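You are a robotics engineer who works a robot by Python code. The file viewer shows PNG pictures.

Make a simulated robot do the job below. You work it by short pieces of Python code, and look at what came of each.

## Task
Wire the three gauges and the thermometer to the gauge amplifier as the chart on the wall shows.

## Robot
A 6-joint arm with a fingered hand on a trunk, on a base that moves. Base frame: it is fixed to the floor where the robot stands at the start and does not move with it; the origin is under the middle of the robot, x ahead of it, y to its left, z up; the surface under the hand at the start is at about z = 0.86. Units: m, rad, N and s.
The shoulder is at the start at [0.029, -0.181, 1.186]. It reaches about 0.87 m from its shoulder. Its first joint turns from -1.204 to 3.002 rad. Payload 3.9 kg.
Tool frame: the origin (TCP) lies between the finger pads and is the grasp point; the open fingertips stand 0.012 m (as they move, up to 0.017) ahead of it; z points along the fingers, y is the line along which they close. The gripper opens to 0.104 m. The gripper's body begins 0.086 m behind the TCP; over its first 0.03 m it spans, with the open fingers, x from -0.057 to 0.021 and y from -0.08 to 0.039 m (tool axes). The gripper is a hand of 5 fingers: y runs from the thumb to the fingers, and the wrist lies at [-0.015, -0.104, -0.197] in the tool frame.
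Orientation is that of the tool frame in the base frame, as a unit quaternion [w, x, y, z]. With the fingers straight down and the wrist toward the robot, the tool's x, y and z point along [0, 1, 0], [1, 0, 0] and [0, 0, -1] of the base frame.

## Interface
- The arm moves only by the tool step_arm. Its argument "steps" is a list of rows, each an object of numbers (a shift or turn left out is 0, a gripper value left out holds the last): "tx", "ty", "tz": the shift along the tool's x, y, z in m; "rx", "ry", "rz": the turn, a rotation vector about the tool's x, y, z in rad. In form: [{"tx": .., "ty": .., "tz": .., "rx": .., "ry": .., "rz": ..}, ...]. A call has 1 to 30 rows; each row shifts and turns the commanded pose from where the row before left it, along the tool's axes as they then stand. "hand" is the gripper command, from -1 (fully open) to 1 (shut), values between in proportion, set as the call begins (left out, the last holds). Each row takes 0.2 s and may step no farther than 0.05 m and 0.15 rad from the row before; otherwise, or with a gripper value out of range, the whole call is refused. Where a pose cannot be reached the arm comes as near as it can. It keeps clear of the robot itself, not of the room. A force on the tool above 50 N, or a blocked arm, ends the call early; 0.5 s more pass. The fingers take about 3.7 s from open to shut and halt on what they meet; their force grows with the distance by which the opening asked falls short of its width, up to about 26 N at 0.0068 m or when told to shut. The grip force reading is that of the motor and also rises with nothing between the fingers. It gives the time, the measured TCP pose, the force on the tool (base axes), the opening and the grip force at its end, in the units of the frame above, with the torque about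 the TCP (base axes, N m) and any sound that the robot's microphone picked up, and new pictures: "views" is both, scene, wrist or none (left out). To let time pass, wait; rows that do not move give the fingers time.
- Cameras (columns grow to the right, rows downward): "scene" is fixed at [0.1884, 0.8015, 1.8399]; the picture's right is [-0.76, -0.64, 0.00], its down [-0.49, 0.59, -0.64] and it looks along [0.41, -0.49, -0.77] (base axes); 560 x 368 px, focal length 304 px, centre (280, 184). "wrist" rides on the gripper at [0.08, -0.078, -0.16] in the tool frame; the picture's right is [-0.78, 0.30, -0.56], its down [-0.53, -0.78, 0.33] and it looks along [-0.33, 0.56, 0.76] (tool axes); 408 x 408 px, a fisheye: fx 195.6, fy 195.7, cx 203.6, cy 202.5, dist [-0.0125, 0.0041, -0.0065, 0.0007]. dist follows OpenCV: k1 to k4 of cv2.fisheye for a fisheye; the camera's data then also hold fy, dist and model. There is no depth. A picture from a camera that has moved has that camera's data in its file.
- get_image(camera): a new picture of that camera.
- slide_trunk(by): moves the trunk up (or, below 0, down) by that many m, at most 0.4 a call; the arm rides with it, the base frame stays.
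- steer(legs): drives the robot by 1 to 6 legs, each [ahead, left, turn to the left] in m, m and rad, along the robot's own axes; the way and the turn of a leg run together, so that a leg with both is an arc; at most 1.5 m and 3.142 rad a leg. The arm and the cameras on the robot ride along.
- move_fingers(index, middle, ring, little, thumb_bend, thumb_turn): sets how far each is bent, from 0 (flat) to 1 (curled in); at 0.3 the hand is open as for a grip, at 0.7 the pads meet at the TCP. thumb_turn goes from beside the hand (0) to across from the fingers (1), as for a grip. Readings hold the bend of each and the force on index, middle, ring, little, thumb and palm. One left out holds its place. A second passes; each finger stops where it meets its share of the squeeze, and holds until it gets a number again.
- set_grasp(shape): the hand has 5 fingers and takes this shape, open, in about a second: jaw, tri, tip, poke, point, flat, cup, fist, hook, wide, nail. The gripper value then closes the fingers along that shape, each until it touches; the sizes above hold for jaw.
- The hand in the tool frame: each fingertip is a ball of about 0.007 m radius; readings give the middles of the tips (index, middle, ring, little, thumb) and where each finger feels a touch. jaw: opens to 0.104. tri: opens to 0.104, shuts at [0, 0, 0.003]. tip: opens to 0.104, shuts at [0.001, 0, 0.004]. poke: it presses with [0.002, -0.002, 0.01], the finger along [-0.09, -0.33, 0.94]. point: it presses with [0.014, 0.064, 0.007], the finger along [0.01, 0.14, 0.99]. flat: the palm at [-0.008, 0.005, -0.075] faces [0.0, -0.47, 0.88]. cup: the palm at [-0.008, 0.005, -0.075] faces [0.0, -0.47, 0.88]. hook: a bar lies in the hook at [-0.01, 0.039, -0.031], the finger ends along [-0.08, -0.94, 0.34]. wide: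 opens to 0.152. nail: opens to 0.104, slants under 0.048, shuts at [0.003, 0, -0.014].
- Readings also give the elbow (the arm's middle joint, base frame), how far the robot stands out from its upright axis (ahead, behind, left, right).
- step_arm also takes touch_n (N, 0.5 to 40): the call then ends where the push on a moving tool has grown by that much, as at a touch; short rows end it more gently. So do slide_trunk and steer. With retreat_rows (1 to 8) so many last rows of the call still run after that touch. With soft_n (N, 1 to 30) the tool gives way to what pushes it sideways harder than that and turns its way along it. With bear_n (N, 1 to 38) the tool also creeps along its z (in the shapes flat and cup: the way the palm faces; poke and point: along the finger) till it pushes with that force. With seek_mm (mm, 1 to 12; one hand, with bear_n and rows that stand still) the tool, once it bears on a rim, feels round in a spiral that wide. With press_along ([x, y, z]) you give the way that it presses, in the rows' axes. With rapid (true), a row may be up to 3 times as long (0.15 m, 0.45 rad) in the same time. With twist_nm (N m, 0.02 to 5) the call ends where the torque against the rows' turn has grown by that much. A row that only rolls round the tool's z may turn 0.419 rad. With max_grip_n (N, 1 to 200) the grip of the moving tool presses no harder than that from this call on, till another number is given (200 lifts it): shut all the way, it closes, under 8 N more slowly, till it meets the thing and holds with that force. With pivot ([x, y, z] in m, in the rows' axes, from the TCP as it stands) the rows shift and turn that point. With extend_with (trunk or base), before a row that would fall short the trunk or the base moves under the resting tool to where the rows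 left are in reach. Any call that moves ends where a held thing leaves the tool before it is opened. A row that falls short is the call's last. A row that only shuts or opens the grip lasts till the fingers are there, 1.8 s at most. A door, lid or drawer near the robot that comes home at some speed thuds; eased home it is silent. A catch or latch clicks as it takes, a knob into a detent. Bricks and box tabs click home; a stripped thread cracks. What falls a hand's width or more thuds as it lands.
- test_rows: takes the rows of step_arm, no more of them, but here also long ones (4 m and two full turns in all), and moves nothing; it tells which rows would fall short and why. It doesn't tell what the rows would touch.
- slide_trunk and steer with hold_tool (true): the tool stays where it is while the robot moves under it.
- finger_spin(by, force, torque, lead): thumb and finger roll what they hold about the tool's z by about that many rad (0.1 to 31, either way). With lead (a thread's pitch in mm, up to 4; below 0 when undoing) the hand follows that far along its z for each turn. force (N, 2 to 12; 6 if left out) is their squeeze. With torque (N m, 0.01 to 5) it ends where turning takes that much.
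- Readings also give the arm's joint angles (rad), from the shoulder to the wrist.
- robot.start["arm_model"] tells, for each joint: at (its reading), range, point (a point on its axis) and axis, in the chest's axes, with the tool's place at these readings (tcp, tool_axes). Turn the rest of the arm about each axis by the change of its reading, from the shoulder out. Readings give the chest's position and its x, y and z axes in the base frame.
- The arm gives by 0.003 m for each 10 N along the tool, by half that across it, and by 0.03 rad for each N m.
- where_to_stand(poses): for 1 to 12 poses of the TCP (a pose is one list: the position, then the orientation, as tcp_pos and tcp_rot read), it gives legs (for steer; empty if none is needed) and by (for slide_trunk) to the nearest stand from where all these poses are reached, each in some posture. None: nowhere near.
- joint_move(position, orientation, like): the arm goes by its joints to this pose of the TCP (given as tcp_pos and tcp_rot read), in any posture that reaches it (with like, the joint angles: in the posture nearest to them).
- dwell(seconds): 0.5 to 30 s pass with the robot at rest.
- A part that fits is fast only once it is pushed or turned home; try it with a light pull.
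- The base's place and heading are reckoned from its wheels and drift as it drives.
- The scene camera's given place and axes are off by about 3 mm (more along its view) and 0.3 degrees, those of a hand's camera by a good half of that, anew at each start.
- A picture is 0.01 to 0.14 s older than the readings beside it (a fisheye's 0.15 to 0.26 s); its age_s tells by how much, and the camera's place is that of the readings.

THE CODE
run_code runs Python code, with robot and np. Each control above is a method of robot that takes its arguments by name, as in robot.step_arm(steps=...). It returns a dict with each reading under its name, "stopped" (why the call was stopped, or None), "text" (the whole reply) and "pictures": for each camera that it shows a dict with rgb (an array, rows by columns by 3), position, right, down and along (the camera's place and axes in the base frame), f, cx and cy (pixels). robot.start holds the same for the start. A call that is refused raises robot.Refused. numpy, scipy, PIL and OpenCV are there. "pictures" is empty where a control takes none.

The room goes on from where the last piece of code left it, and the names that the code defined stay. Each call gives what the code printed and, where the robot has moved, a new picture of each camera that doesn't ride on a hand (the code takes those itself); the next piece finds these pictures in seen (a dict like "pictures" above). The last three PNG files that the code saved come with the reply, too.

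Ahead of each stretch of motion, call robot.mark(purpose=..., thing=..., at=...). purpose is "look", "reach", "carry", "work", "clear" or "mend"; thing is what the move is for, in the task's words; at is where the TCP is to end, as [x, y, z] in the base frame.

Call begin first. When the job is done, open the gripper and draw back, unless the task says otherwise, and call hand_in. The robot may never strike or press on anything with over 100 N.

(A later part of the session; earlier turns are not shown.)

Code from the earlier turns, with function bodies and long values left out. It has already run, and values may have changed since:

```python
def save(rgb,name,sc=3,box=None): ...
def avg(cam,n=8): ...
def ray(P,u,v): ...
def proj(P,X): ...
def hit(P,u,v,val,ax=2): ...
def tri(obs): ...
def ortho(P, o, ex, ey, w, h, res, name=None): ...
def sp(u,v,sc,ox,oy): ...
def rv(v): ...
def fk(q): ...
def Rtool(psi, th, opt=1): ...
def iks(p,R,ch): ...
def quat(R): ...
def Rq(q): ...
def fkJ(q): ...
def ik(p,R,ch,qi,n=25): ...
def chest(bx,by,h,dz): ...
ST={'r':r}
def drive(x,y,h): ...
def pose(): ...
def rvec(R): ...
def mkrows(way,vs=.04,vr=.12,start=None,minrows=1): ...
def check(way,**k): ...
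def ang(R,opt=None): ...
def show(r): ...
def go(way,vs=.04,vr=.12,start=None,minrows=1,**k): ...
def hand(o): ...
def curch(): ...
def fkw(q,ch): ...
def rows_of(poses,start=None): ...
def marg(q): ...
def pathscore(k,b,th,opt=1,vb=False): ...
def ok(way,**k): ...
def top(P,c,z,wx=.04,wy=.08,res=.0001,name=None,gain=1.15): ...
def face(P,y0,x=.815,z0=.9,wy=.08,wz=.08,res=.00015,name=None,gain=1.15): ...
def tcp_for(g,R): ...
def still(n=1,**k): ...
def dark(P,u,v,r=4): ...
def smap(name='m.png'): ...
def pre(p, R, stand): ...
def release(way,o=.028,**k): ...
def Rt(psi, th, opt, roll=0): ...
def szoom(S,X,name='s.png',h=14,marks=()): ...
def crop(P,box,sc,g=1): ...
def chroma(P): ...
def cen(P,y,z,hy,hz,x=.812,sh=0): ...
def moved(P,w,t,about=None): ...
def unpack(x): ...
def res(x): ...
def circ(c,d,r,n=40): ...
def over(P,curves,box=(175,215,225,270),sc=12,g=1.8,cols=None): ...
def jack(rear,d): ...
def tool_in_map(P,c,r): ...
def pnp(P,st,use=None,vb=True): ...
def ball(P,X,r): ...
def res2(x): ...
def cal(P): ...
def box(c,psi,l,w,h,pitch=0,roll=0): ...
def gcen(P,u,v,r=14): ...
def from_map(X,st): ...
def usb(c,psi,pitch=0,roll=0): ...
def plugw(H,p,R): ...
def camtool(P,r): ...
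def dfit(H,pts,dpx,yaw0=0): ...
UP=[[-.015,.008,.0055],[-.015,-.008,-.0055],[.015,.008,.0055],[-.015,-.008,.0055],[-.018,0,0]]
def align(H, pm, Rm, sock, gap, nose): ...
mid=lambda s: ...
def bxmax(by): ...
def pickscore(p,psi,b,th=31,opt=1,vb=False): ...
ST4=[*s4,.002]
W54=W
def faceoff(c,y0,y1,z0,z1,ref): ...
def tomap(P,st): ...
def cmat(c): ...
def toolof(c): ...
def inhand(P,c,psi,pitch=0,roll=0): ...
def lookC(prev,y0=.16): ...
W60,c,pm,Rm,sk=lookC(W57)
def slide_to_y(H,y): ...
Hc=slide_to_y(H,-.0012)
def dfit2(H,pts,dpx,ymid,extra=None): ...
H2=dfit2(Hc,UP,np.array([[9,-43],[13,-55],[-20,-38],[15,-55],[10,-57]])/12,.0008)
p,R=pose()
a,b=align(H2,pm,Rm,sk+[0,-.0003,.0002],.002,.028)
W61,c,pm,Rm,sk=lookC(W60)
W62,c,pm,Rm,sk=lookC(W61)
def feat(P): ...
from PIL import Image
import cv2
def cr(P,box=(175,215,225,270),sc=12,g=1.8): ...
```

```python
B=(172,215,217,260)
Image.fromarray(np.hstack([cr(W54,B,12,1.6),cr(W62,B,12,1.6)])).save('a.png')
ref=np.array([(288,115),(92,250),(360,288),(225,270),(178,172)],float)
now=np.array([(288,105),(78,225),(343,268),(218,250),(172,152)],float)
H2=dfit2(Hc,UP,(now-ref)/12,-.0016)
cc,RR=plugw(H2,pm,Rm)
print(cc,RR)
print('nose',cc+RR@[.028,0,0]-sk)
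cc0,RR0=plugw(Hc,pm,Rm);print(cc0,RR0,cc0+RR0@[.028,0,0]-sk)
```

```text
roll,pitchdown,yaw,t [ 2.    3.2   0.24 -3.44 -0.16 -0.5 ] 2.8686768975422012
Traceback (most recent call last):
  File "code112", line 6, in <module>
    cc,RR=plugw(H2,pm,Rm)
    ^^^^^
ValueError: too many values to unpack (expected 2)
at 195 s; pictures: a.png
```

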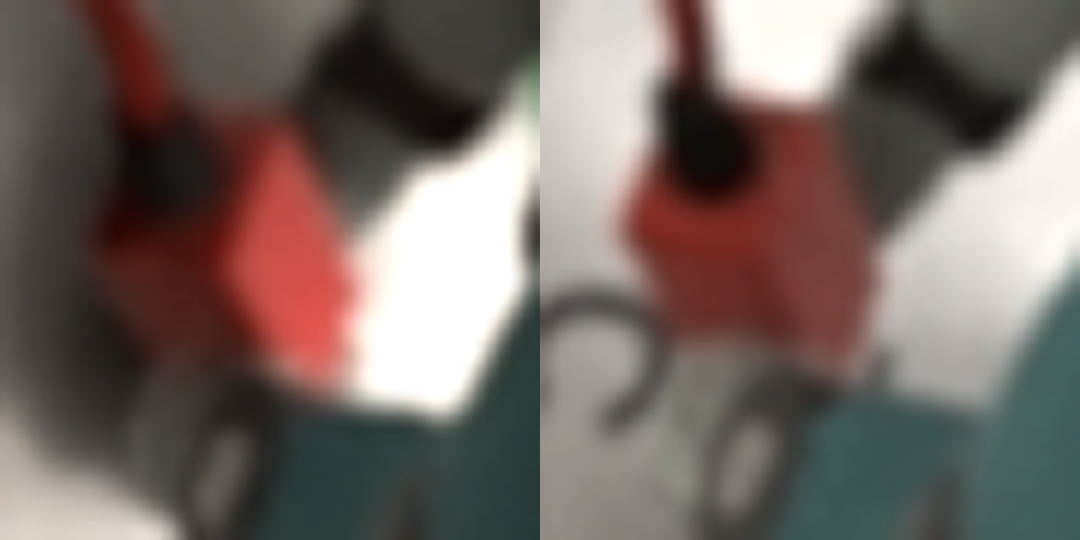

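```python
for H in (Hc,H2):
    cc=pm+Rm@H[0]; RR=Rm@H[1]
    print(cc,'axis',RR[:,0],'up',RR[:,2],'nose-sock',cc+RR@[.028,0,0]-sk)
print(plugw(H2,pm,Rm))
print(align(H2,pm,Rm,sk,0.0,.028))
p,R=pose();print(p,ang(R) )
```

```text
[0.786  0.1754 0.9065] axis [0.9961 0.0386 0.0798] up [-0.0787 -0.0306  0.9964] nose-sock [0.0019 0.0006 0.0035]
[0.7826 0.1752 0.9059] axis [0.9987 0.0454 0.0244] up [-0.0215 -0.0632  0.9978] nose-sock [-0.0015  0.0005  0.0014]
(array([0.7826, 0.1752, 0.9059]), np.float64(2.6021963004114554), np.float64(1.3973103655076644), np.float64(3.563819949036585))
(array([0.7869, 0.171 , 0.9085]), array([[-0.7026,  0.0037,  0.7115],
       [-0.0219,  0.9994, -0.0269],
       [-0.7112, -0.0345, -0.7021]]))
[0.7853 0.1703 0.9094] [ 2.43 46.82  1.57]
at 195 s; pictures: none, as the robot has not moved
```

```python
pn,Rn=align(H2,pm,Rm,sk,0.0015,.028)
print(pn,ang(Rn))
d=np.array([np.cos(np.radians(-1)),np.sin(np.radians(-1)),0])
robot.mark(purpose='work',thing='red plug into amplifier socket C',at=list(pn+d*.009))
r=go([(pn,Rn)],vs=.002,vr=.03,touch_n=5);show(r)
r=go([(pn+d*.0085,Rn)],vs=.0015,touch_n=5);show(r)
W63,c,pm,Rm,sk=lookC(W62)
```

```text
[0.7854 0.1711 0.9085] [-0.21 45.39 -1.98]
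t 196.1 stop: None p [0.7848, 0.1718, 0.9084] ang [-0.23 44.94 -1.76] F [0.9, -0.3, 0.0] T [-0.03, -0.03, -0.02] op 0.0109 ff 11.2 [10.5, 0.0, 0.0, 0.0, 10.5, 0.1] tips [0.0011, 0.0113, 0.004] [0.0039, -0.0137, 0.0027]
   > touch: [[0.0011, 0.0058, 0.0036], -, -, -, [0.0026, -0.0078, 0.0035]]
   > joints allow a turn about the tool's z of: [1.047, -1.571]
t 196.1 stop: None p [0.7848, 0.1718, 0.9084] ang [-0.23 44.94 -1.76] F [0.9, -0.3, 0.0] T [-0.03, -0.03, -0.02] op 0.0109 ff 11.2 [10.5, 0.0, 0.0, 0.0, 10.5, 0.1] tips [0.0011, 0.0113, 0.004] [0.0039, -0.0137, 0.0027]
   > touch: [[0.0011, 0.0058, 0.0036], -, -, -, [0.0026, -0.0078, 0.0035]]
   > joints allow a turn about the tool's z of: [1.047, -1.571]
t 198.4 stop: stopped in row 8: the force on the tool changed by as much as was asked; the commanded pose now lies on the row's line, as far along as the tool got p [0.7884, 0.1712, 0.9096] ang [-0.16 45.2  -2.17] F [-1.6, 0.1, 1.5] T [0.02, 0.05, -0.01] op 0.0091 ff 22.6 [20.7, 0.0, 0.0, 0.1, 20.8, 0.0] tips [0.0011, 0.0113, 0.004] [0.0051, -0.0125, 0.002]
   > touch: [[0.0017, 0.007, 0.0037], -, -, -, [0.0048, -0.0077, 0.0029]]
   > joints allow a turn about the tool's z of: [1.047, -1.571]
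   > stopped in row 8: the force on the tool changed by as much as was asked; the commanded pose now lies on the row's line, as far along as the tool got
t 198.4 stop: stopped in row 8: the force on the tool changed by as much as was asked; the commanded pose now lies on the row's line, as far along as the tool got p [0.7884, 0.1712, 0.9096] ang [-0.16 45.2  -2.17] F [-1.6, 0.1, 1.5] T [0.02, 0.05, -0.01] op 0.0091 ff 22.6 [20.7, 0.0, 0.0, 0.1, 20.8, 0.0] tips [0.0011, 0.0113, 0.004] [0.0051, -0.0125, 0.002]
   > touch: [[0.0017, 0.007, 0.0037], -, -, -, [0.0048, -0.0077, 0.0029]]
   > joints allow a turn about the tool's z of: [1.047, -1.571]
   > stopped in row 8: the force on the tool changed by as much as was asked; the commanded pose now lies on the row's line, as far along as the tool got
off (array([0.    , 0.001 , 0.0006]), np.float32(0.85944796)) tool [0.7924 0.1775 0.9087] tip-socket [ 0.0029  0.0001 -0.0006] [ 0.15 -0.26 -0.05]
at 198 s; pictures: scene, w.png
```

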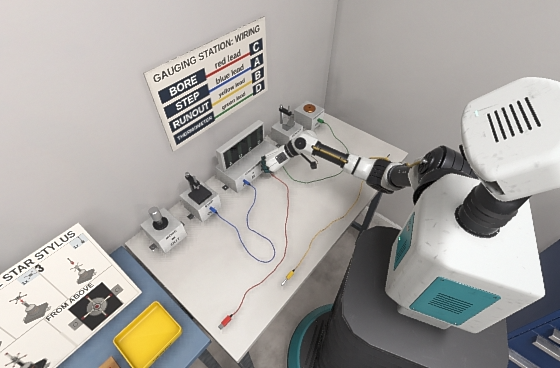

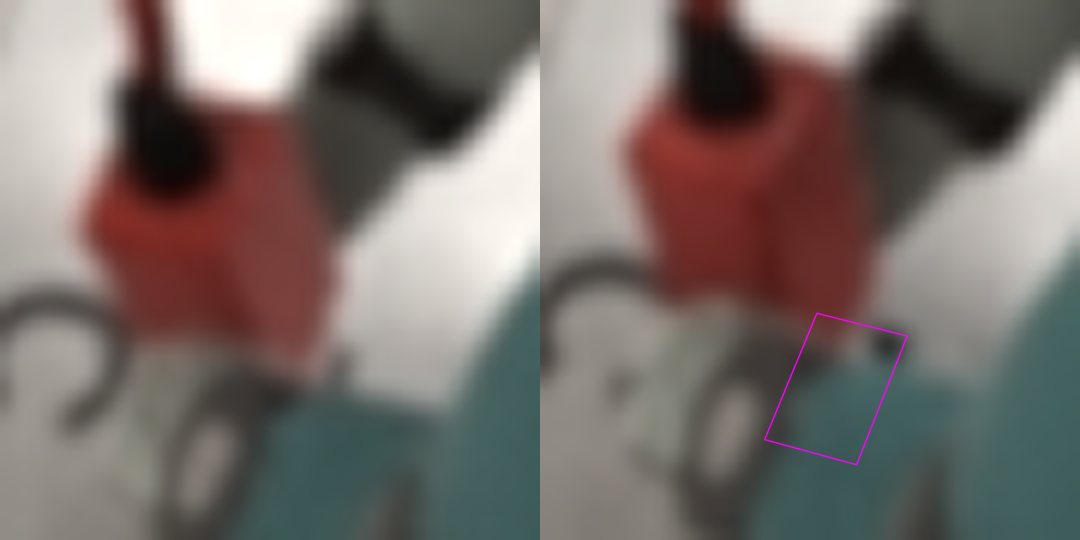

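```python
now=np.array([(290,62),(78,155),(338,245),(220,195),(180,85)],float)
H3=dfit2(Hc,UP,(now-ref)/12,-.0005)
print(H3[0])
cc=pm+Rm@H3[0]; RR=Rm@H3[1]
print(cc,'axis',RR[:,0],'up',RR[:,2],'nose-sock',cc+RR@[.028,0,0]-sk)
W=avg('wrist',24)
B2=(150,200,240,310)
Image.fromarray(np.hstack([cr(W62,B2,7,1.6),cr(W,B2,7,1.6)])).save('a.png')
S=avg('scene',16)
save(S['rgb'],'b.png',14,(240,140,300,190))
```

```text
roll,pitchdown,yaw,t [ 3.83  4.26 -4.26 -6.59  1.55 -0.77] 10.001170013871924
[ 0.0094  0.0009 -0.0029]
[0.7837 0.178  0.9041] axis [ 0.9969 -0.0748 -0.0229] up [ 0.0204 -0.0337  0.9992] nose-sock [-0.0004  0.     -0.0016]
at 198 s; pictures: a.png, b.png
```

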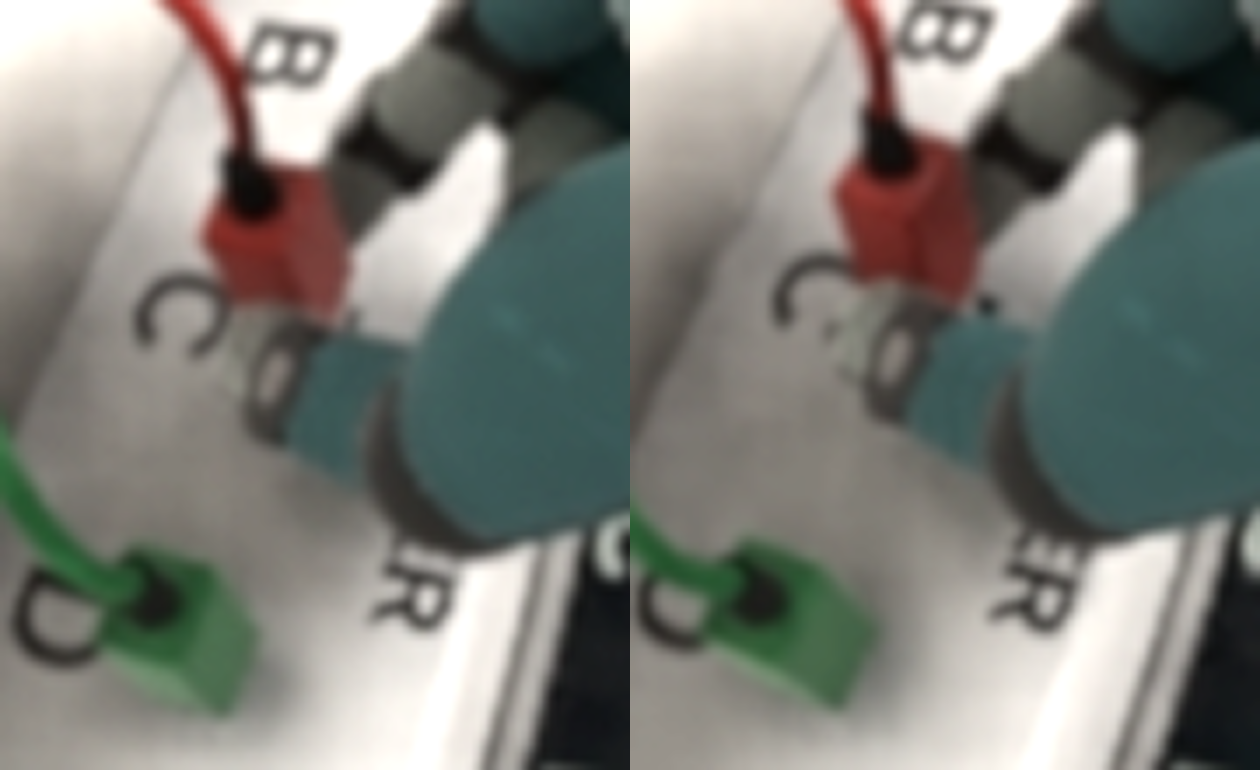

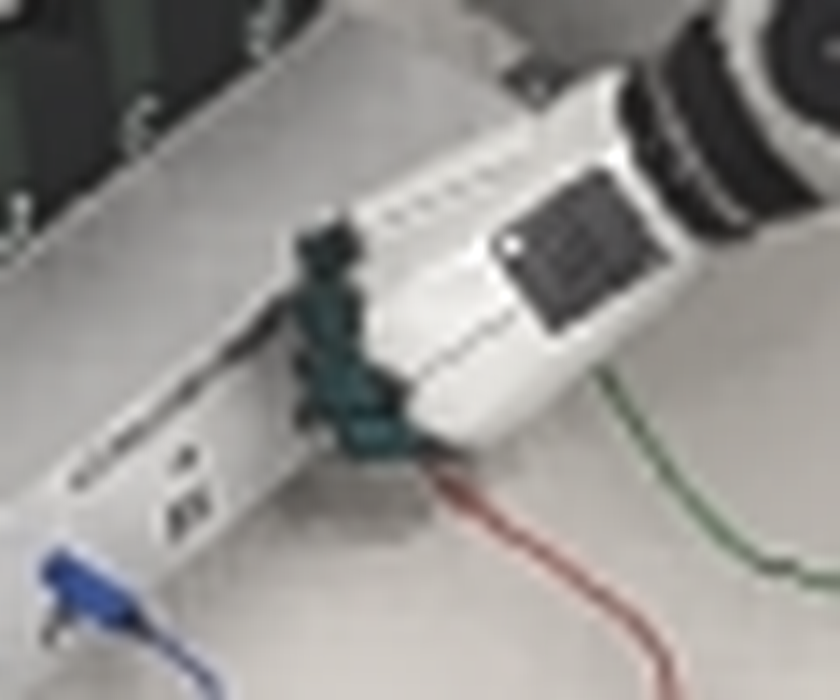

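```python
H2=H3
p,R=pose()
robot.mark(purpose='mend',thing='red plug at amplifier socket C',at=list(p+[-.002,0,.0015]))
r=go([(p+np.array([-.002,0,.0015]),R)],vs=.0015)
W64,c,pm,Rm,sk=lookC(W63)
```

```text
t 199.2 stop: None p [0.7879, 0.1719, 0.9099] ang [-0.17 45.09 -1.91] F [-0.3, 0.6, 0.6] T [0.02, -0.02, -0.02] op 0.0097 ff 11.6 [14.3, 0.1, 0.1, 0.1, 14.3, 0.0] tips [0.0016, 0.0109, 0.0036] [0.003, -0.0129, 0.0023]
   > touch: [[0.0017, 0.0072, 0.0041], -, -, -, [0.0029, -0.0077, 0.0025]]
   > joints allow a turn about the tool's z of: [1.047, -1.571]
off (array([ 0.    ,  0.0016, -0.0008]), np.float32(0.9099337)) tool [0.7901 0.1785 0.9086] tip-socket [-0.0026  0.0005 -0.0003] [-4.36 -1.33  1.76]
at 199 s; pictures: scene, w.png
```

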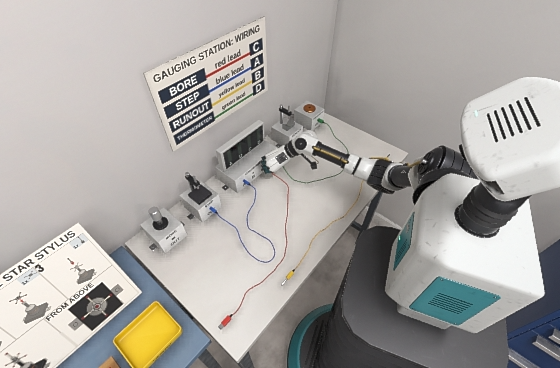

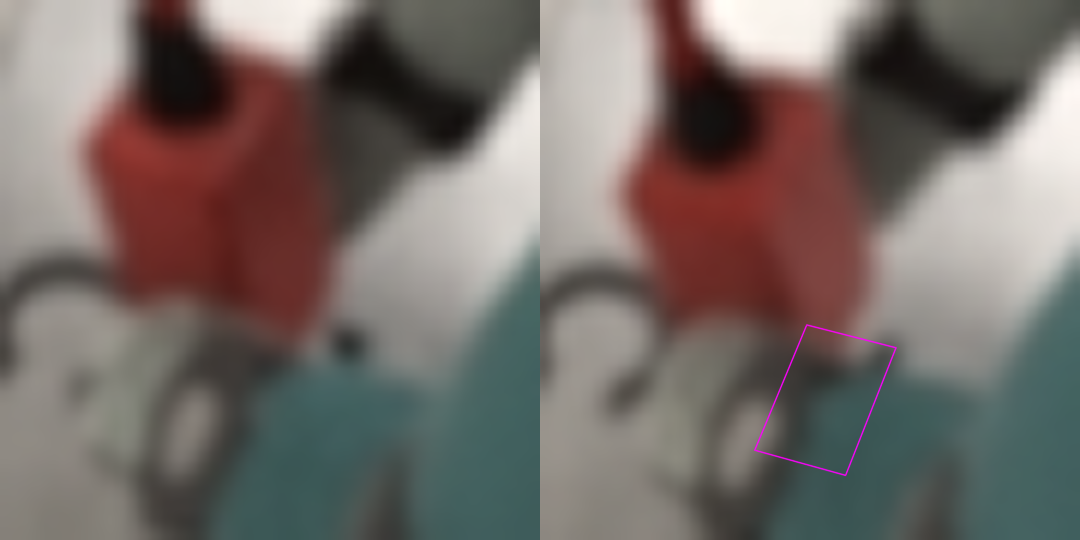

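```python
now=np.array([(290,85),(80,195),(335,250),(220,222),(168,125)],float)
H3=dfit2(Hc,UP,(now-ref)/12,-.0008)
print(H3[0])
cc=pm+Rm@H3[0]; RR=Rm@H3[1]
print(cc,'axis',RR[:,0],'up',RR[:,2],'nose-sock',cc+RR@[.028,0,0]-sk)
Ws=sorted([k for k in globals() if k[0]=='W' and k[1:].isdigit()],key=lambda s:int(s[1:]))
for k in Ws:
    P=globals()[k]
    print(k,np.round(P['position'],3),end='; ')
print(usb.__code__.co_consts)
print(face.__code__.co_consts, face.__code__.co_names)
```

```text
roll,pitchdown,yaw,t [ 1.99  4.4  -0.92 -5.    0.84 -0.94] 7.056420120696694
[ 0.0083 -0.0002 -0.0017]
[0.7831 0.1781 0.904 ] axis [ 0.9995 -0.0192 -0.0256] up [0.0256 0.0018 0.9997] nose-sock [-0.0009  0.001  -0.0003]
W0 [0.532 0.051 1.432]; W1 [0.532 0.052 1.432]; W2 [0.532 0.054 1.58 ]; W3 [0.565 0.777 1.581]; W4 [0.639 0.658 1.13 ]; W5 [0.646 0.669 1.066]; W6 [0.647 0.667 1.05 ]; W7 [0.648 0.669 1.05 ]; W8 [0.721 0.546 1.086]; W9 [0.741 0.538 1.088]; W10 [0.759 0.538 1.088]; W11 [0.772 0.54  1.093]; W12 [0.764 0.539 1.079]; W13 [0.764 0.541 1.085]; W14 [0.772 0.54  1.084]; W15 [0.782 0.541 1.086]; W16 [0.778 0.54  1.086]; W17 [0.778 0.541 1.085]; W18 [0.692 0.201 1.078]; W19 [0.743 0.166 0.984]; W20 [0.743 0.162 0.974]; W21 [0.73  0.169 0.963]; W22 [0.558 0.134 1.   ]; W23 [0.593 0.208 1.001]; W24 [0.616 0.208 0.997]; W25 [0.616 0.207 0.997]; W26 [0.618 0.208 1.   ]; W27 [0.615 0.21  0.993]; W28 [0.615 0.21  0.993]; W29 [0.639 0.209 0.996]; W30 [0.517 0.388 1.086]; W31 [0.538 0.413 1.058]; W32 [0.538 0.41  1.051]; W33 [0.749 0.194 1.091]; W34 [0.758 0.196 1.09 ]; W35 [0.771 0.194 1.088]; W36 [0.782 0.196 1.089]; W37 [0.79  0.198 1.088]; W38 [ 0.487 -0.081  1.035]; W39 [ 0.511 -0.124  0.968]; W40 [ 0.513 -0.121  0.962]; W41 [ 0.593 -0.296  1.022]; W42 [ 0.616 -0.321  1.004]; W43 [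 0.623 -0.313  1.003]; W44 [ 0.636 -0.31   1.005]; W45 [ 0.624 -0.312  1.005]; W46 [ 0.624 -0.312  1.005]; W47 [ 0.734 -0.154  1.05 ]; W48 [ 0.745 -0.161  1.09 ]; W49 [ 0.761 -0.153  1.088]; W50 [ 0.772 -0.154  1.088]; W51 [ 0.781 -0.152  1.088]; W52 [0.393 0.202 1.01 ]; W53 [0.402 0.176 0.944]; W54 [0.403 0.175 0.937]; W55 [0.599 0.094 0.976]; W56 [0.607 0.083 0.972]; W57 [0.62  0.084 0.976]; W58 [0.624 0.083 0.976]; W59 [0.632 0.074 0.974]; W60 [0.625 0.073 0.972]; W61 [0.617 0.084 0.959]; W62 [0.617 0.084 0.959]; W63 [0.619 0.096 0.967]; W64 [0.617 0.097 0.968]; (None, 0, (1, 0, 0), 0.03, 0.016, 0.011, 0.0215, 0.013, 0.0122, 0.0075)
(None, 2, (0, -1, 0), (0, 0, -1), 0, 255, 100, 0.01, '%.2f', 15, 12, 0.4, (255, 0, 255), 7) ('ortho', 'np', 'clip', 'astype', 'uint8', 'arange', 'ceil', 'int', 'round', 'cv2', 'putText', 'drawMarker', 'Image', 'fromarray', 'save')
at 199 s; pictures: none, as the robot has not moved
```

```python
ims=[]
for k in ['W23','W24','W29','W55','W56']:
    P=globals()[k]
    row=[]
    for y in (0.171,0.116):
        u,v=np.array(proj(cal(P),np.array([0.81,y,0.9044]))).ravel()[:2]
        u,v=int(u),int(v)
        row.append(cr(P,(u-16,v-16,u+16,v+16),8,1.5))
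    ims.append(np.vstack(row))
Image.fromarray(np.hstack(ims)).save('a.png')
W=avg('wrist',40)
from scipy.ndimage import gaussian_filter
def rl(img,s=0.9,n=25):
    x=img.astype(float)+1;y=x.copy()
    g=lambda a:gaussian_filter(a,(s,s,0))
    for i in range(n): x=x*g(y/g(x))
    return x
def crs(P,box,sc=16,g=1.6,s=.9,n=25):
    return cr({'rgb':rl(P['rgb'],s,n)},box,sc,g)
Image.fromarray(np.hstack([crs(W63,(185,228,212,255),20),crs(W,(185,228,212,255),20)])).save('b.png')
```

```text
at 199 s; pictures: a.png, b.png
```

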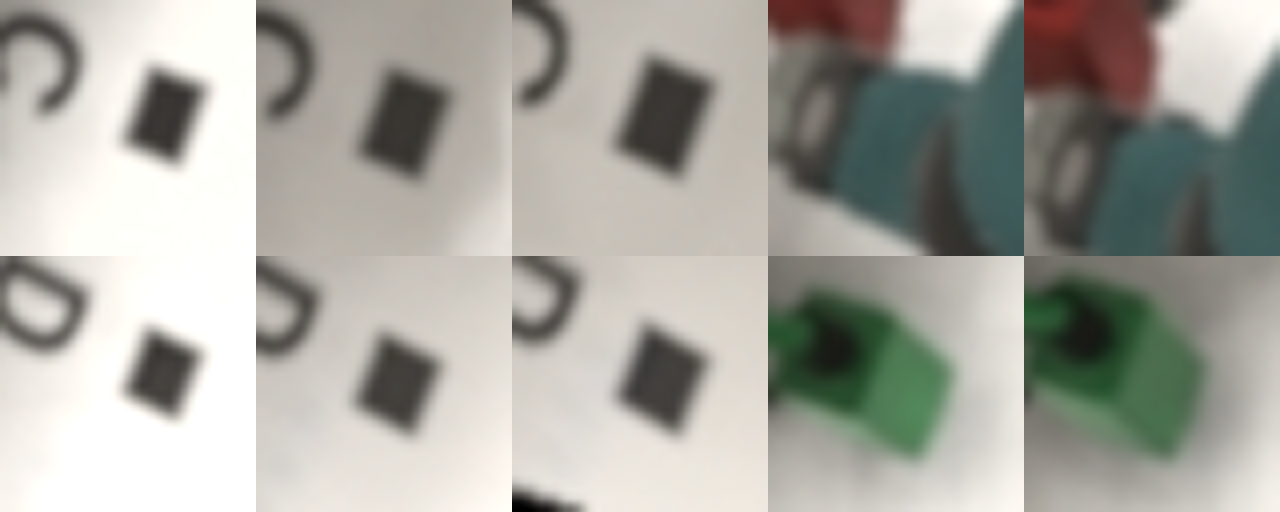

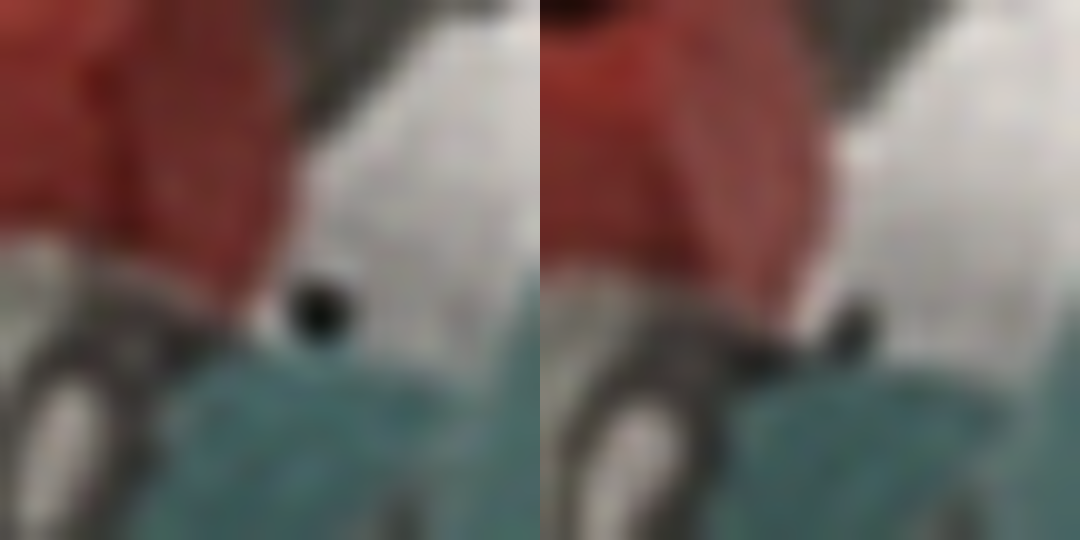

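```python
np.set_printoptions(linewidth=200)
for nm,P in (('62',W62),('63',W63),('64',W)):
    g=P['rgb'].astype(float)
    print(nm);print('cols',list(range(194,208)))
    for v in range(238,250): print(v,np.round(g[v,194:208,1]).astype(int),np.round(g[v,194:208,0]-g[v,194:208,1]).astype(int))
Image.fromarray(np.hstack([crs(W62,(185,228,212,255),16),crs(W63,(185,228,212,255),16),crs(W,(185,228,212,255),16)])).save('b.png')
```

```text
62
cols [194, 195, 196, 197, 198, 199, 200, 201, 202, 203, 204, 205, 206, 207]
238 [ 40  40  40  41  44  59  88 115 123 123 123 126 128 130] [36 36 36 34 30 23 15  8  5  3  3  2  2  2]
239 [ 40  40  41  41  46  65  93 115 120 120 121 123 126 127] [36 37 36 35 30 22 13  7  4  3  3  3  2  2]
240 [ 40  41  41  42  51  74 100 115 118 117 119 121 122 124] [36 36 36 34 28 20 12  6  3  3  2  2  3  3]
241 [ 39  41  41  42  54  79 103 113 115 114 115 117 119 120] [35 35 35 32 26 17 10  5  3  2  2  2  3  3]
242 [ 39  41  41  45  58  80 101 109 110 110 110 112 114 115] [33 34 34 30 23 15  7  4  3  3  3  3  3  3]
243 [ 44  45  44  49  63  79  90  99 104 107 108 109 110 110] [27 30 30 28 21 13  6  3  3  2  3  3  3  4]
244 [ 50  51  50  56  69  73  74  86  99 105 106 106 107 107] [21 23 26 24 17 10  5  2  2  2  2  3  3  3]
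245 [ 50  53  54  62  70  66  64  82  98 104 104 105 105 104] [12 16 19 17 13  7  4  1  1  2  3  2  3  4]
246 [ 40  43  49  58  66  61  63  82  96 101 102 104 104 104] [ 7 10 10 10  6  3  0 -1  0  1  2  1  2  2]
247 [ 31  33  40  50  56  56  60  73  83  88  91  95  99 100] [ 3  3  3  2  0 -2 -4 -4 -3 -2 -1 -1  0  0]
248 [30 32 40 48 52 53 55 60 65 69 73 78 82 86] [ 0 -1 -3 -5 -7 -9 -9 -9 -7 -7 -6 -4 -3 -2]
249 [36 41 48 53 53 52 52 52 54 56 58 59 63 67] [ -3  -6 -10 -11 -13 -13 -13 -12 -12 -11 -11  -8  -7  -6]
63
cols [194, 195, 196, 197, 198, 199, 200, 201, 202, 203, 204, 205, 206, 207]
238 [28 29 29 30 37 54 73 86 90 92 94 96 98 99] [37 37 37 35 30 21 13  6  3  2  2  2  2  3]
239 [28 28 29 31 41 58 75 84 87 88 91 92 94 96] [36 37 37 34 27 18 11  4  2  2  1  2  3  2]
240 [29 29 29 34 46 61 74 82 85 86 86 88 90 93] [34 36 36 32 24 15  8  4  2  2  3  2  2  2]
241 [34 32 32 39 51 60 67 74 80 82 85 86 87 89] [29 32 32 27 19 11  5  2  1  2  1  2  2  2]
242 [40 38 38 47 56 55 50 54 66 76 82 85 85 86] [21 24 25 21 15  7  3  2  1  2  2  1  2  1]
243 [40 40 44 57 64 54 37 38 56 72 81 84 85 82] [13 16 17 13  8  3 -1 -1 -1  0  1  1  1  2]
244 [35 38 47 60 68 59 43 42 58 72 81 84 85 82] [ 6  7  6  4  0 -3 -5 -6 -4 -2 -1  0  0  0]
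245 [34 40 48 58 66 64 57 56 64 72 78 81 83 81] [  0  -2  -3  -5  -8 -10 -11 -11 -10  -6  -5  -3  -3  -3]
246 [40 47 53 59 63 64 63 62 65 68 71 73 75 77] [ -5  -8 -10 -13 -14 -16 -16 -16 -14 -11 -10  -8  -7  -6]
247 [49 54 57 60 62 62 62 62 62 63 64 64 67 71] [ -9 -13 -15 -17 -18 -18 -18 -18 -17 -16 -14 -13 -11 -11]
248 [55 56 57 60 61 61 61 61 61 61 60 61 63 67] [-11 -14 -16 -19 -19 -19 -20 -20 -19 -18 -17 -17 -15 -14]
249 [56 57 58 58 59 59 59 59 60 60 60 61 64 66] [-12 -16 -18 -19 -19 -19 -19 -19 -20 -18 -18 -17 -16 -14]
64
cols [194, 195, 196, 197, 198, 199, 200, 201, 202, 203, 204, 205, 206, 207]
238 [ 42  43  44  45  53  70  89  99 102 102 103 104 106 108] [36 36 35 33 27 19 11  5  2  3  2  3  3  2]
239 [ 41  43  43  46  55  73  89  96  97  97  98 100 102 104] [36 35 35 31 25 17  9  4  3  3  2  2  2  2]
240 [ 39  42  43  48  61  78  90  94  94  94  95  96  99 100] [35 34 33 29 23 14  7  3  2  2  2  2  2  3]
241 [39 42 43 53 70 84 89 90 91 91 92 93 95 96] [31 32 31 26 19 11  5  3  2  2  2  2  2  3]
242 [42 43 46 58 75 83 81 81 85 88 90 90 91 91] [24 27 26 22 16  9  4  2  2  2  2  3  3  3]
243 [41 44 48 61 75 74 65 68 79 86 88 89 90 89] [17 19 20 17 11  6  3  1  1  1  2  2  2  2]
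244 [37 40 46 58 67 60 50 58 75 85 88 90 89 88] [ 9 11 12 10  6  2  0 -1  0  0  1  1  2  2]
245 [32 32 37 46 53 49 46 58 73 82 85 86 86 86] [ 4  5  4  3  0 -2 -4 -5 -4 -3 -2 -1  0  0]
246 [32 31 35 42 48 49 51 58 65 70 73 75 77 79] [ 0 -1 -3 -4 -7 -8 -9 -9 -8 -7 -7 -5 -4 -3]
247 [36 39 44 48 51 53 55 57 59 60 62 64 66 70] [ -3  -5  -9 -10 -12 -13 -14 -14 -13 -13 -12 -11  -8  -8]
248 [42 48 52 53 54 54 56 56 57 57 58 59 60 62] [ -6 -10 -13 -14 -16 -16 -17 -16 -17 -16 -15 -14 -13 -11]
249 [44 52 55 55 55 55 55 56 56 57 58 59 59 61] [ -7 -12 -15 -17 -17 -17 -17 -18 -17 -18 -17 -16 -15 -13]
at 199 s; pictures: b.png
```

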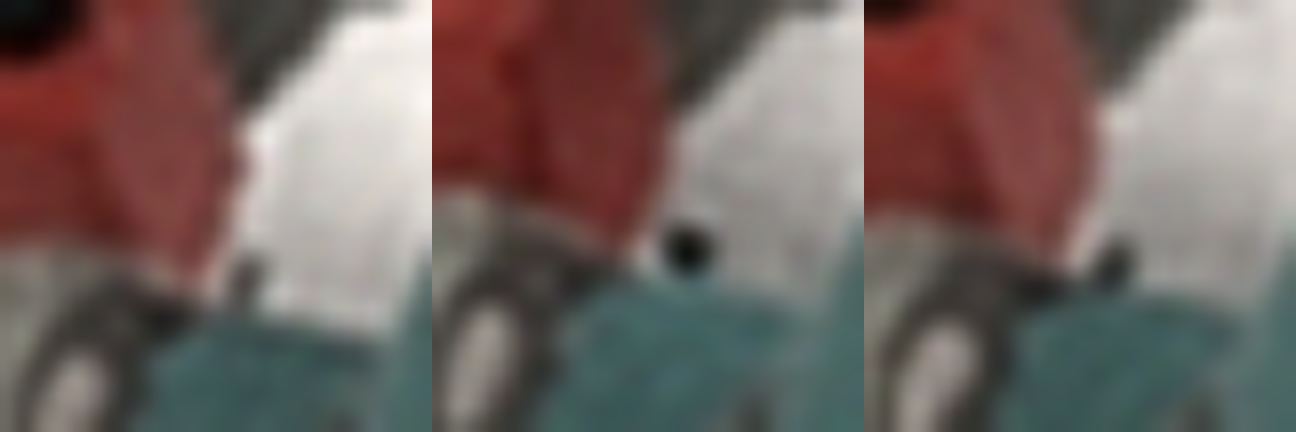

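```python
WS=dict(W); WS['rgb']=rl(W['rgb'],.9,25)
c64=tomap(W64,ST4) if False else c
def boxedges(cc,RR,x0,x1,w,h):
    P=[np.array([x,y,z]) for x in (x0,x1) for y in (-w/2,w/2) for z in (-h/2,h/2)]
    E=[(0,1),(0,2),(1,3),(2,3),(4,5),(4,6),(5,7),(6,7),(0,4),(1,5),(2,6),(3,7)]
    return [(cc+RR@P[i],cc+RR@P[j]) for i,j in E]
def pj(c,X): return np.array(proj(c,np.array(X,float))).ravel()[:2]
def draw(img,c,edges,B,sc,col):
    for a,b in edges:
        A=(pj(c,a)+.5-B[:2])*sc;Bb=(pj(c,b)+.5-B[:2])*sc
        cv2.line(img,tuple(int(round(x)) for x in A),tuple(int(round(x)) for x in Bb),col,1,cv2.LINE_AA)
B=np.array((172,215,212,260));sc=16
im=cr(WS,B,sc,1.8);im0=im.copy()
draw(im,c,boxedges(cc,RR,-.015,.015,.016,.011),B,sc,(255,255,0))
draw(im,c,boxedges(cc,RR,.015,.028,.0122,.0075),B,sc,(0,255,255))
draw(im,c,boxedges(sk,np.eye(3),0,.0001,.0135,.009),B,sc,(255,0,255))
Image.fromarray(np.hstack([im0,im])).save('a.png')
B=np.array((155,268,195,313))
im=cr(WS,B,sc,1.8);im0=im.copy()
skD=sk+[0,-.0552,0]
draw(im,c,boxedges(skD,np.eye(3),-.030,0,.016,.011),B,sc,(255,255,0))
Image.fromarray(np.hstack([im0,im])).save('b.png')
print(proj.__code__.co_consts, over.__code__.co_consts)
```

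```text
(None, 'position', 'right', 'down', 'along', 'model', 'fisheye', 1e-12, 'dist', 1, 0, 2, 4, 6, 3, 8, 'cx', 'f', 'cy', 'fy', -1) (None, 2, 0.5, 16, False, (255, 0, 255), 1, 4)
at 199 s; pictures: a.png, b.png
```

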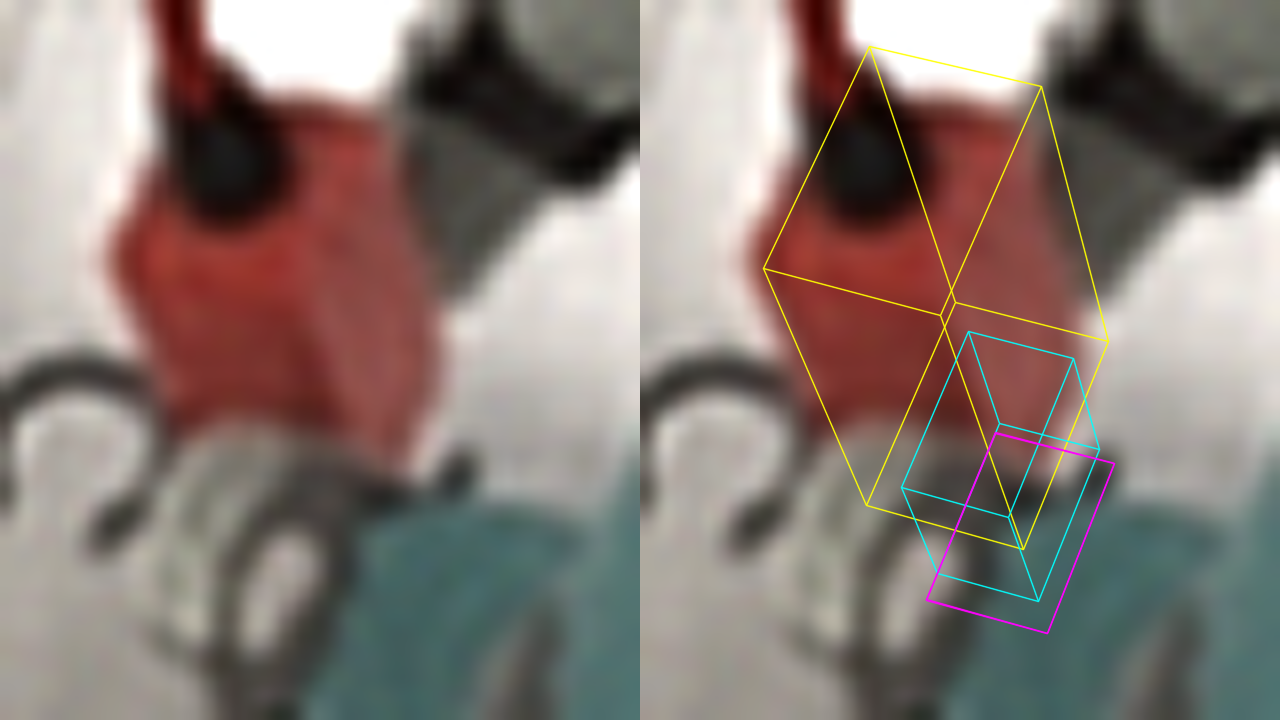

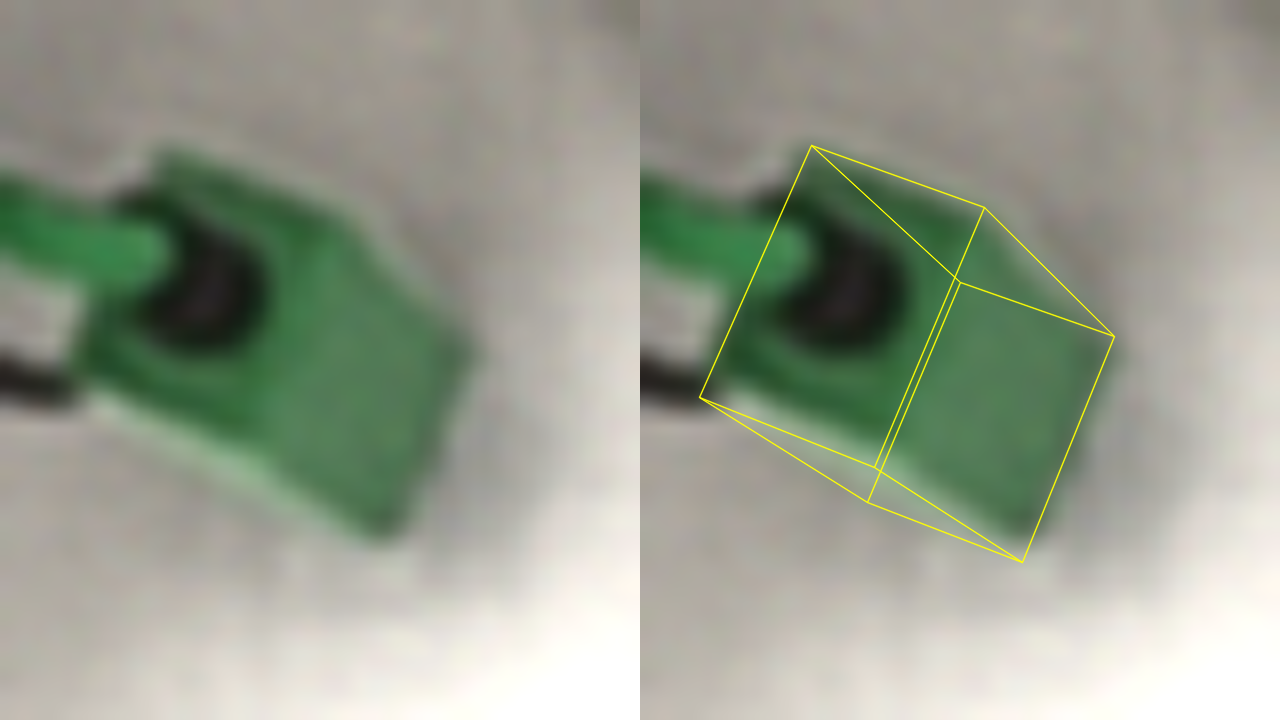

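```python
from scipy.optimize import least_squares
from scipy.spatial.transform import Rotation as Rot
def cfit(c,cc0,RR0,pts,lines,B,sc,pm,Rm,ymid,w=.0152,h=.0112,rollsd=.06):
    B=np.array(B)
    def px(q): return np.array(q)/sc-.5+B[:2]
    S=np.array([.015,w/2,h/2])
    def mk(x): return cc0+x[3:]*1e-3, Rot.from_rotvec(x[:3]).as_matrix()@RR0
    def f(x):
        C,Q=mk(x);e=[]
        for s,q,wt in pts: e+=list(wt*(pj(c,C+Q@(S*np.array(s)))-px(q)))
        for s1,s2,q in lines:
            a=pj(c,C+Q@(S*np.array(s1)));b=pj(c,C+Q@(S*np.array(s2)));t=(b-a)/np.linalg.norm(b-a);dq=px(q)-a
            e.append(t[0]*dq[1]-t[1]*dq[0])
        g=pm+Rm@np.array([.002,ymid,.003])
        e.append((Q[:,1]@(g-C))/.001)
        e.append(x[0]/rollsd*.4)
        return e
    o=least_squares(f,np.zeros(6));C,Q=mk(o.x)
    print('cost',round(o.cost,2),'centre',C,'yaw',round(np.degrees(np.arctan2(Q[1,0],Q[0,0])),1),'pitchup',round(np.degrees(np.arcsin(Q[2,0])),1),'roll',round(np.degrees(np.arcsin(Q[2,1])),1))
    return C,Q
B=np.array((172,215,212,260));sc=16
pts=[((-1,1,1),(388,113),1),((-1,-1,-1),(103,255),1),((1,1,1),(450,345),1),((-1,-1,1),(295,300),.4)]
lines=[((-1,-1,-1),(1,-1,-1),(165,400)),((1,1,1),(1,-1,1),(412,465)),((-1,1,1),(-1,1,-1),(270,90)),((-1,1,-1),(-1,-1,-1),(155,160))]
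C,Q=cfit(c,cc,RR,pts,lines,B,sc,pm,Rm,-.0008)
print('nose-sock',C+Q@[.028,0,0]-sk)
im=cr(WS,B,sc,1.8);im0=im.copy()
draw(im,c,boxedges(C,Q,-.015,.015,.0152,.0112),B,sc,(255,255,0))
draw(im,c,boxedges(C,Q,.015,.028,.0122,.0075),B,sc,(0,255,255))
draw(im,c,boxedges(sk,np.eye(3),0,.0001,.0135,.009),B,sc,(255,0,255))
Image.fromarray(np.hstack([im0,im])).save('a.png')
```

```text
cost 1.49 centre [0.7842 0.1779 0.9027] yaw -0.6 pitchup -1.5 roll 2.2
nose-sock [ 0.0002  0.0011 -0.0017]
at 199 s; pictures: a.png
```

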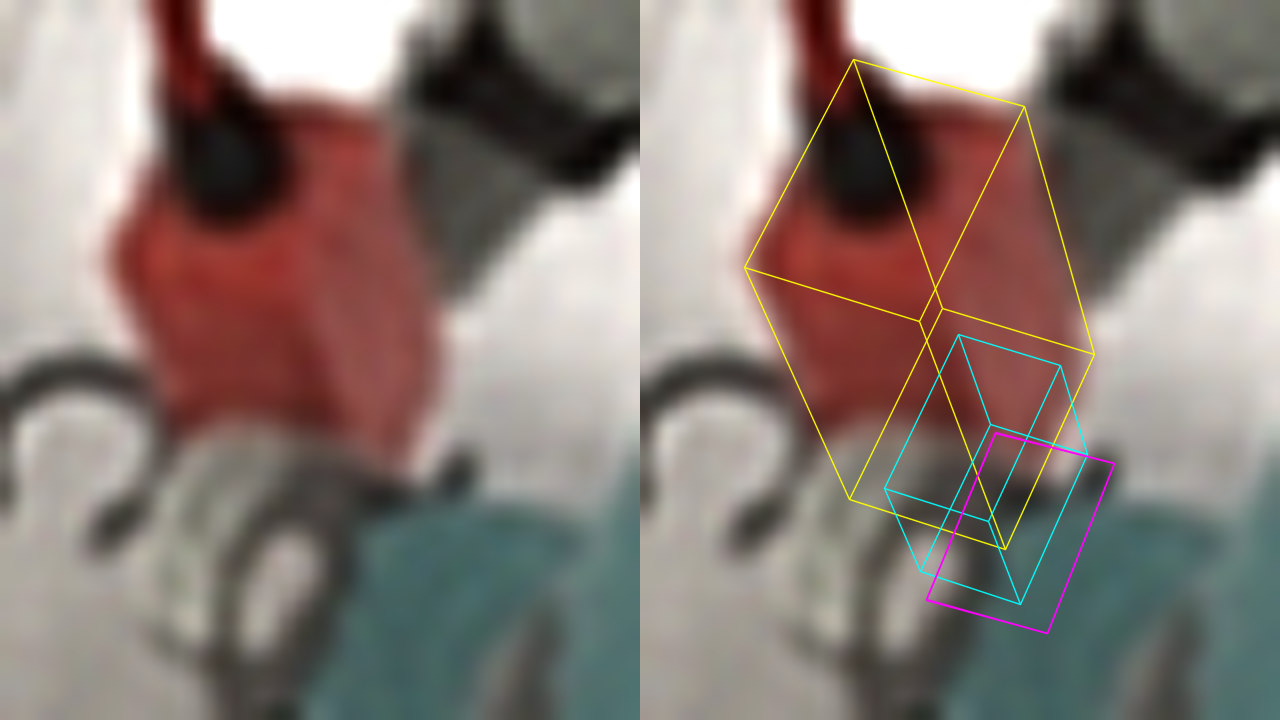

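```python
H2=(Rm.T@(C-pm),Rm.T@Q)
p,R=pose()
Rn=Rot.from_rotvec([np.radians(-1),np.radians(-1.5),0]).as_matrix()@R
nose=p+R@(H2[0]+H2[1]@[.028,0,0])+[-.001,-.0006,.0016]
pn=nose-Rn@(H2[0]+H2[1]@[.028,0,0])
robot.mark(purpose='work',thing='red plug into amplifier socket C',at=list(pn))
r=go([(pn,Rn)],vs=.002,vr=.04)
W65,c,pm,Rm,sk=lookC(W64)
W=avg('wrist',30);WS=dict(W); WS['rgb']=rl(W['rgb'],.9,25)
def ovl(WS,c,C,Q,sk,B=np.array((172,215,212,260)),sc=16,name='a.png',g=1.8):
    im=cr(WS,B,sc,g);im0=im.copy()
    draw(im,c,boxedges(C,Q,-.015,.015,.0152,.0112),B,sc,(255,255,0))
    draw(im,c,boxedges(C,Q,.015,.028,.0122,.0075),B,sc,(0,255,255))
    draw(im,c,boxedges(sk,np.eye(3),0,.0001,.0135,.009),B,sc,(255,0,255))
    Image.fromarray(np.hstack([im0,im])).save(name)
ovl(WS,c,pm+Rm@H2[0],Rm@H2[1],sk)
g=W['rgb']
for v in range(241,248): print(v,np.round(g[v,194:208,1]).astype(int))
```

```text
t 200.4 stop: None p [0.7866, 0.1699, 0.9118] ang [-0.24 46.97 -3.14] F [-0.7, -0.1, -0.6] T [0.01, -0.05, -0.01] op 0.0103 ff 11.0 [11.3, 0.1, 0.1, 0.1, 11.3, 0.1] tips [0.0016, 0.0109, 0.0036] [0.0032, -0.0137, 0.0036]
   > touch: [[0.0037, 0.0071, 0.0034], -, -, -, [0.0038, -0.0079, 0.0032]]
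   > joints allow a turn about the tool's z of: [1.047, -1.571]
off (array([0.    , 0.0004, 0.0006]), np.float32(0.88829696)) tool [0.7894 0.1769 0.9109] tip-socket [-0.0004  0.0006 -0.    ] [-0.56  0.36  1.13]
241 [40 42 44 54 72 85 92 93 93 94 94 95 97 98]
242 [44 44 48 61 78 86 87 90 92 91 91 91 92 92]
243 [50 51 55 68 80 82 81 87 91 91 90 88 87 87]
244 [50 54 60 70 76 75 78 87 92 92 90 87 86 86]
245 [41 46 55 64 68 70 77 85 89 88 87 86 85 86]
246 [32 36 45 54 58 61 67 72 74 76 78 80 81 82]
247 [33 38 44 50 53 55 56 58 60 63 66 69 71 74]
at 200 s; pictures: scene, w.png, a.png
```

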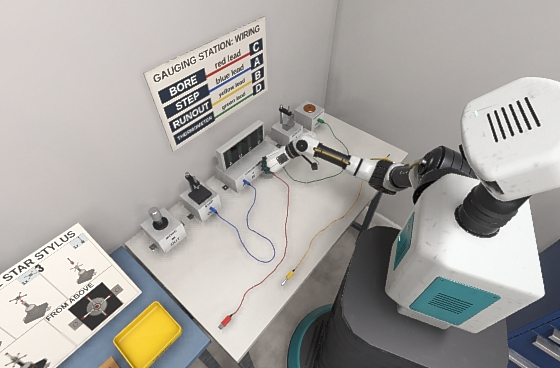

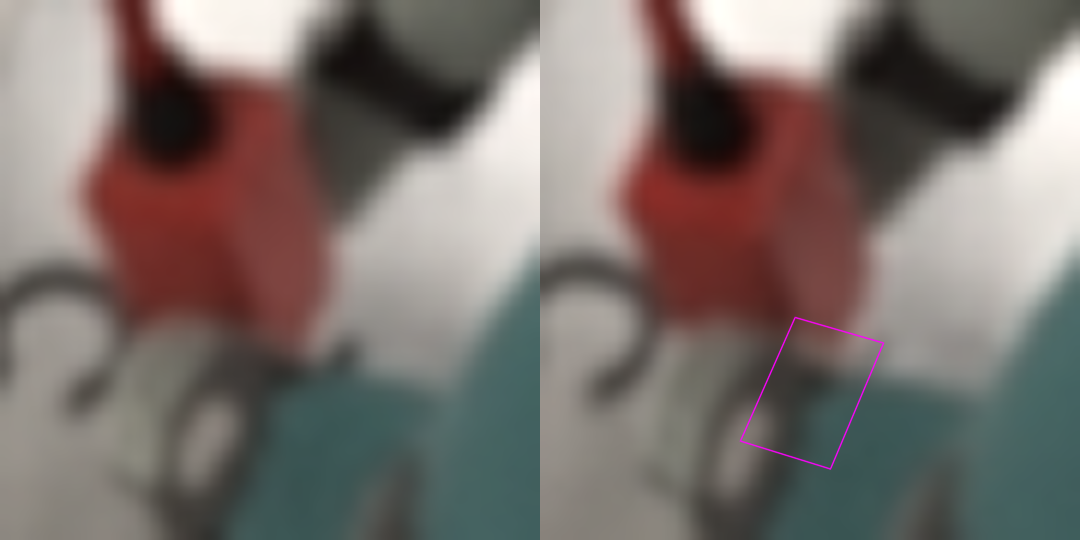

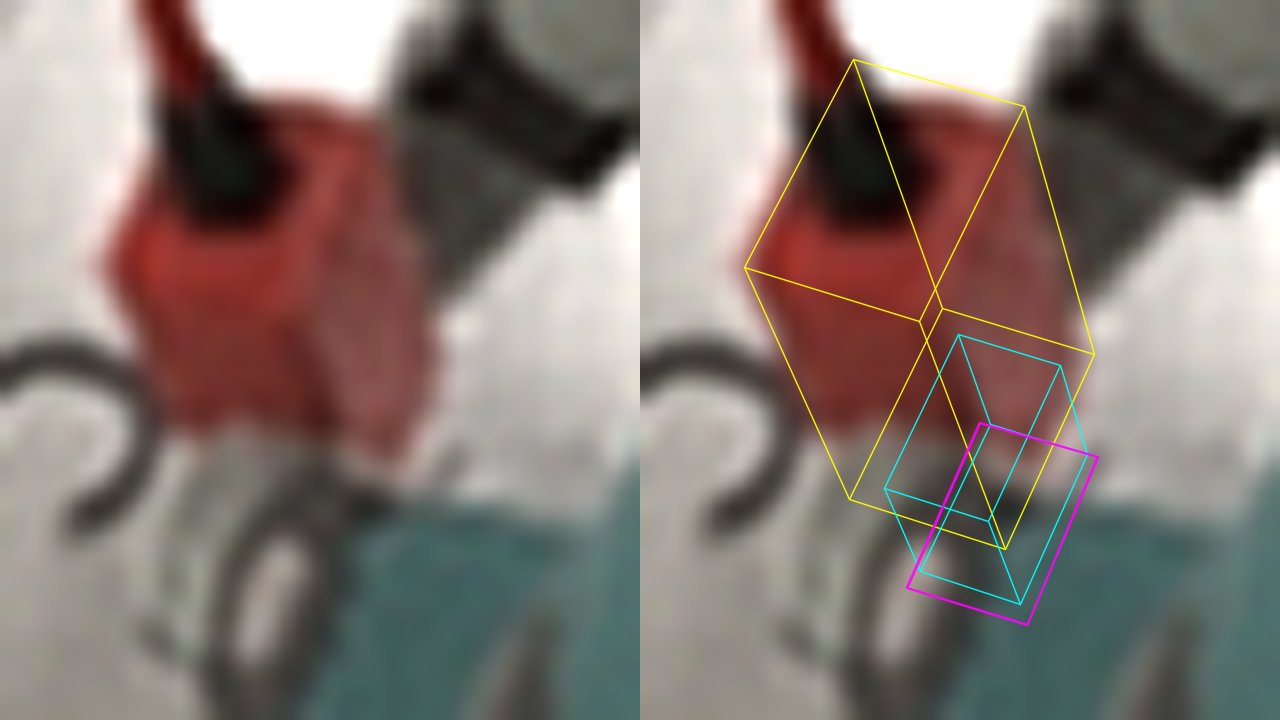

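```python
p,R=pose()
robot.mark(purpose='work',thing='red plug into amplifier socket C',at=list(p+d*.007))
r=go([(p+d*.007+[0,-.0002,0],R)],vs=.001,touch_n=4)
def look2(prev):
    Wn,c,pm,Rm,sk=lookC(prev)
    W=avg('wrist',24);WS=dict(W); WS['rgb']=rl(W['rgb'],.9,25)
    ovl(WS,c,pm+Rm@H2[0],Rm@H2[1],sk)
    return Wn,c,pm,Rm,sk,WS
W66,c,pm,Rm,sk,WS=look2(W65)
```

```text
t 202.6 stop: stopped in row 8: the force on the tool changed by as much as was asked; the commanded pose now lies on the row's line, as far along as the tool got p [0.7913, 0.1703, 0.9115] ang [-0.09 46.86 -3.09] F [0.0, 1.9, -0.8] T [0.03, -0.01, 0.04] op 0.008 ff 22.5 [21.8, 0.0, 0.0, 0.0, 19.4, 0.0] tips [0.0005, 0.012, 0.0044] [0.0061, -0.0111, 0.0025]
   > touch: [[0.0003, 0.0082, 0.0044], -, -, -, [0.0043, -0.0062, 0.0026]]
   > joints allow a turn about the tool's z of: [1.047, -1.571]
   > stopped in row 8: the force on the tool changed by as much as was asked; the commanded pose now lies on the row's line, as far along as the tool got
off (array([0.    , 0.0018, 0.0018]), np.float32(0.8910829)) tool [0.7943 0.1789 0.9119] tip-socket [ 0.0046  0.0013 -0.0002] [-0.46  0.44  1.31]
at 203 s; pictures: scene, w.png, a.png
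```

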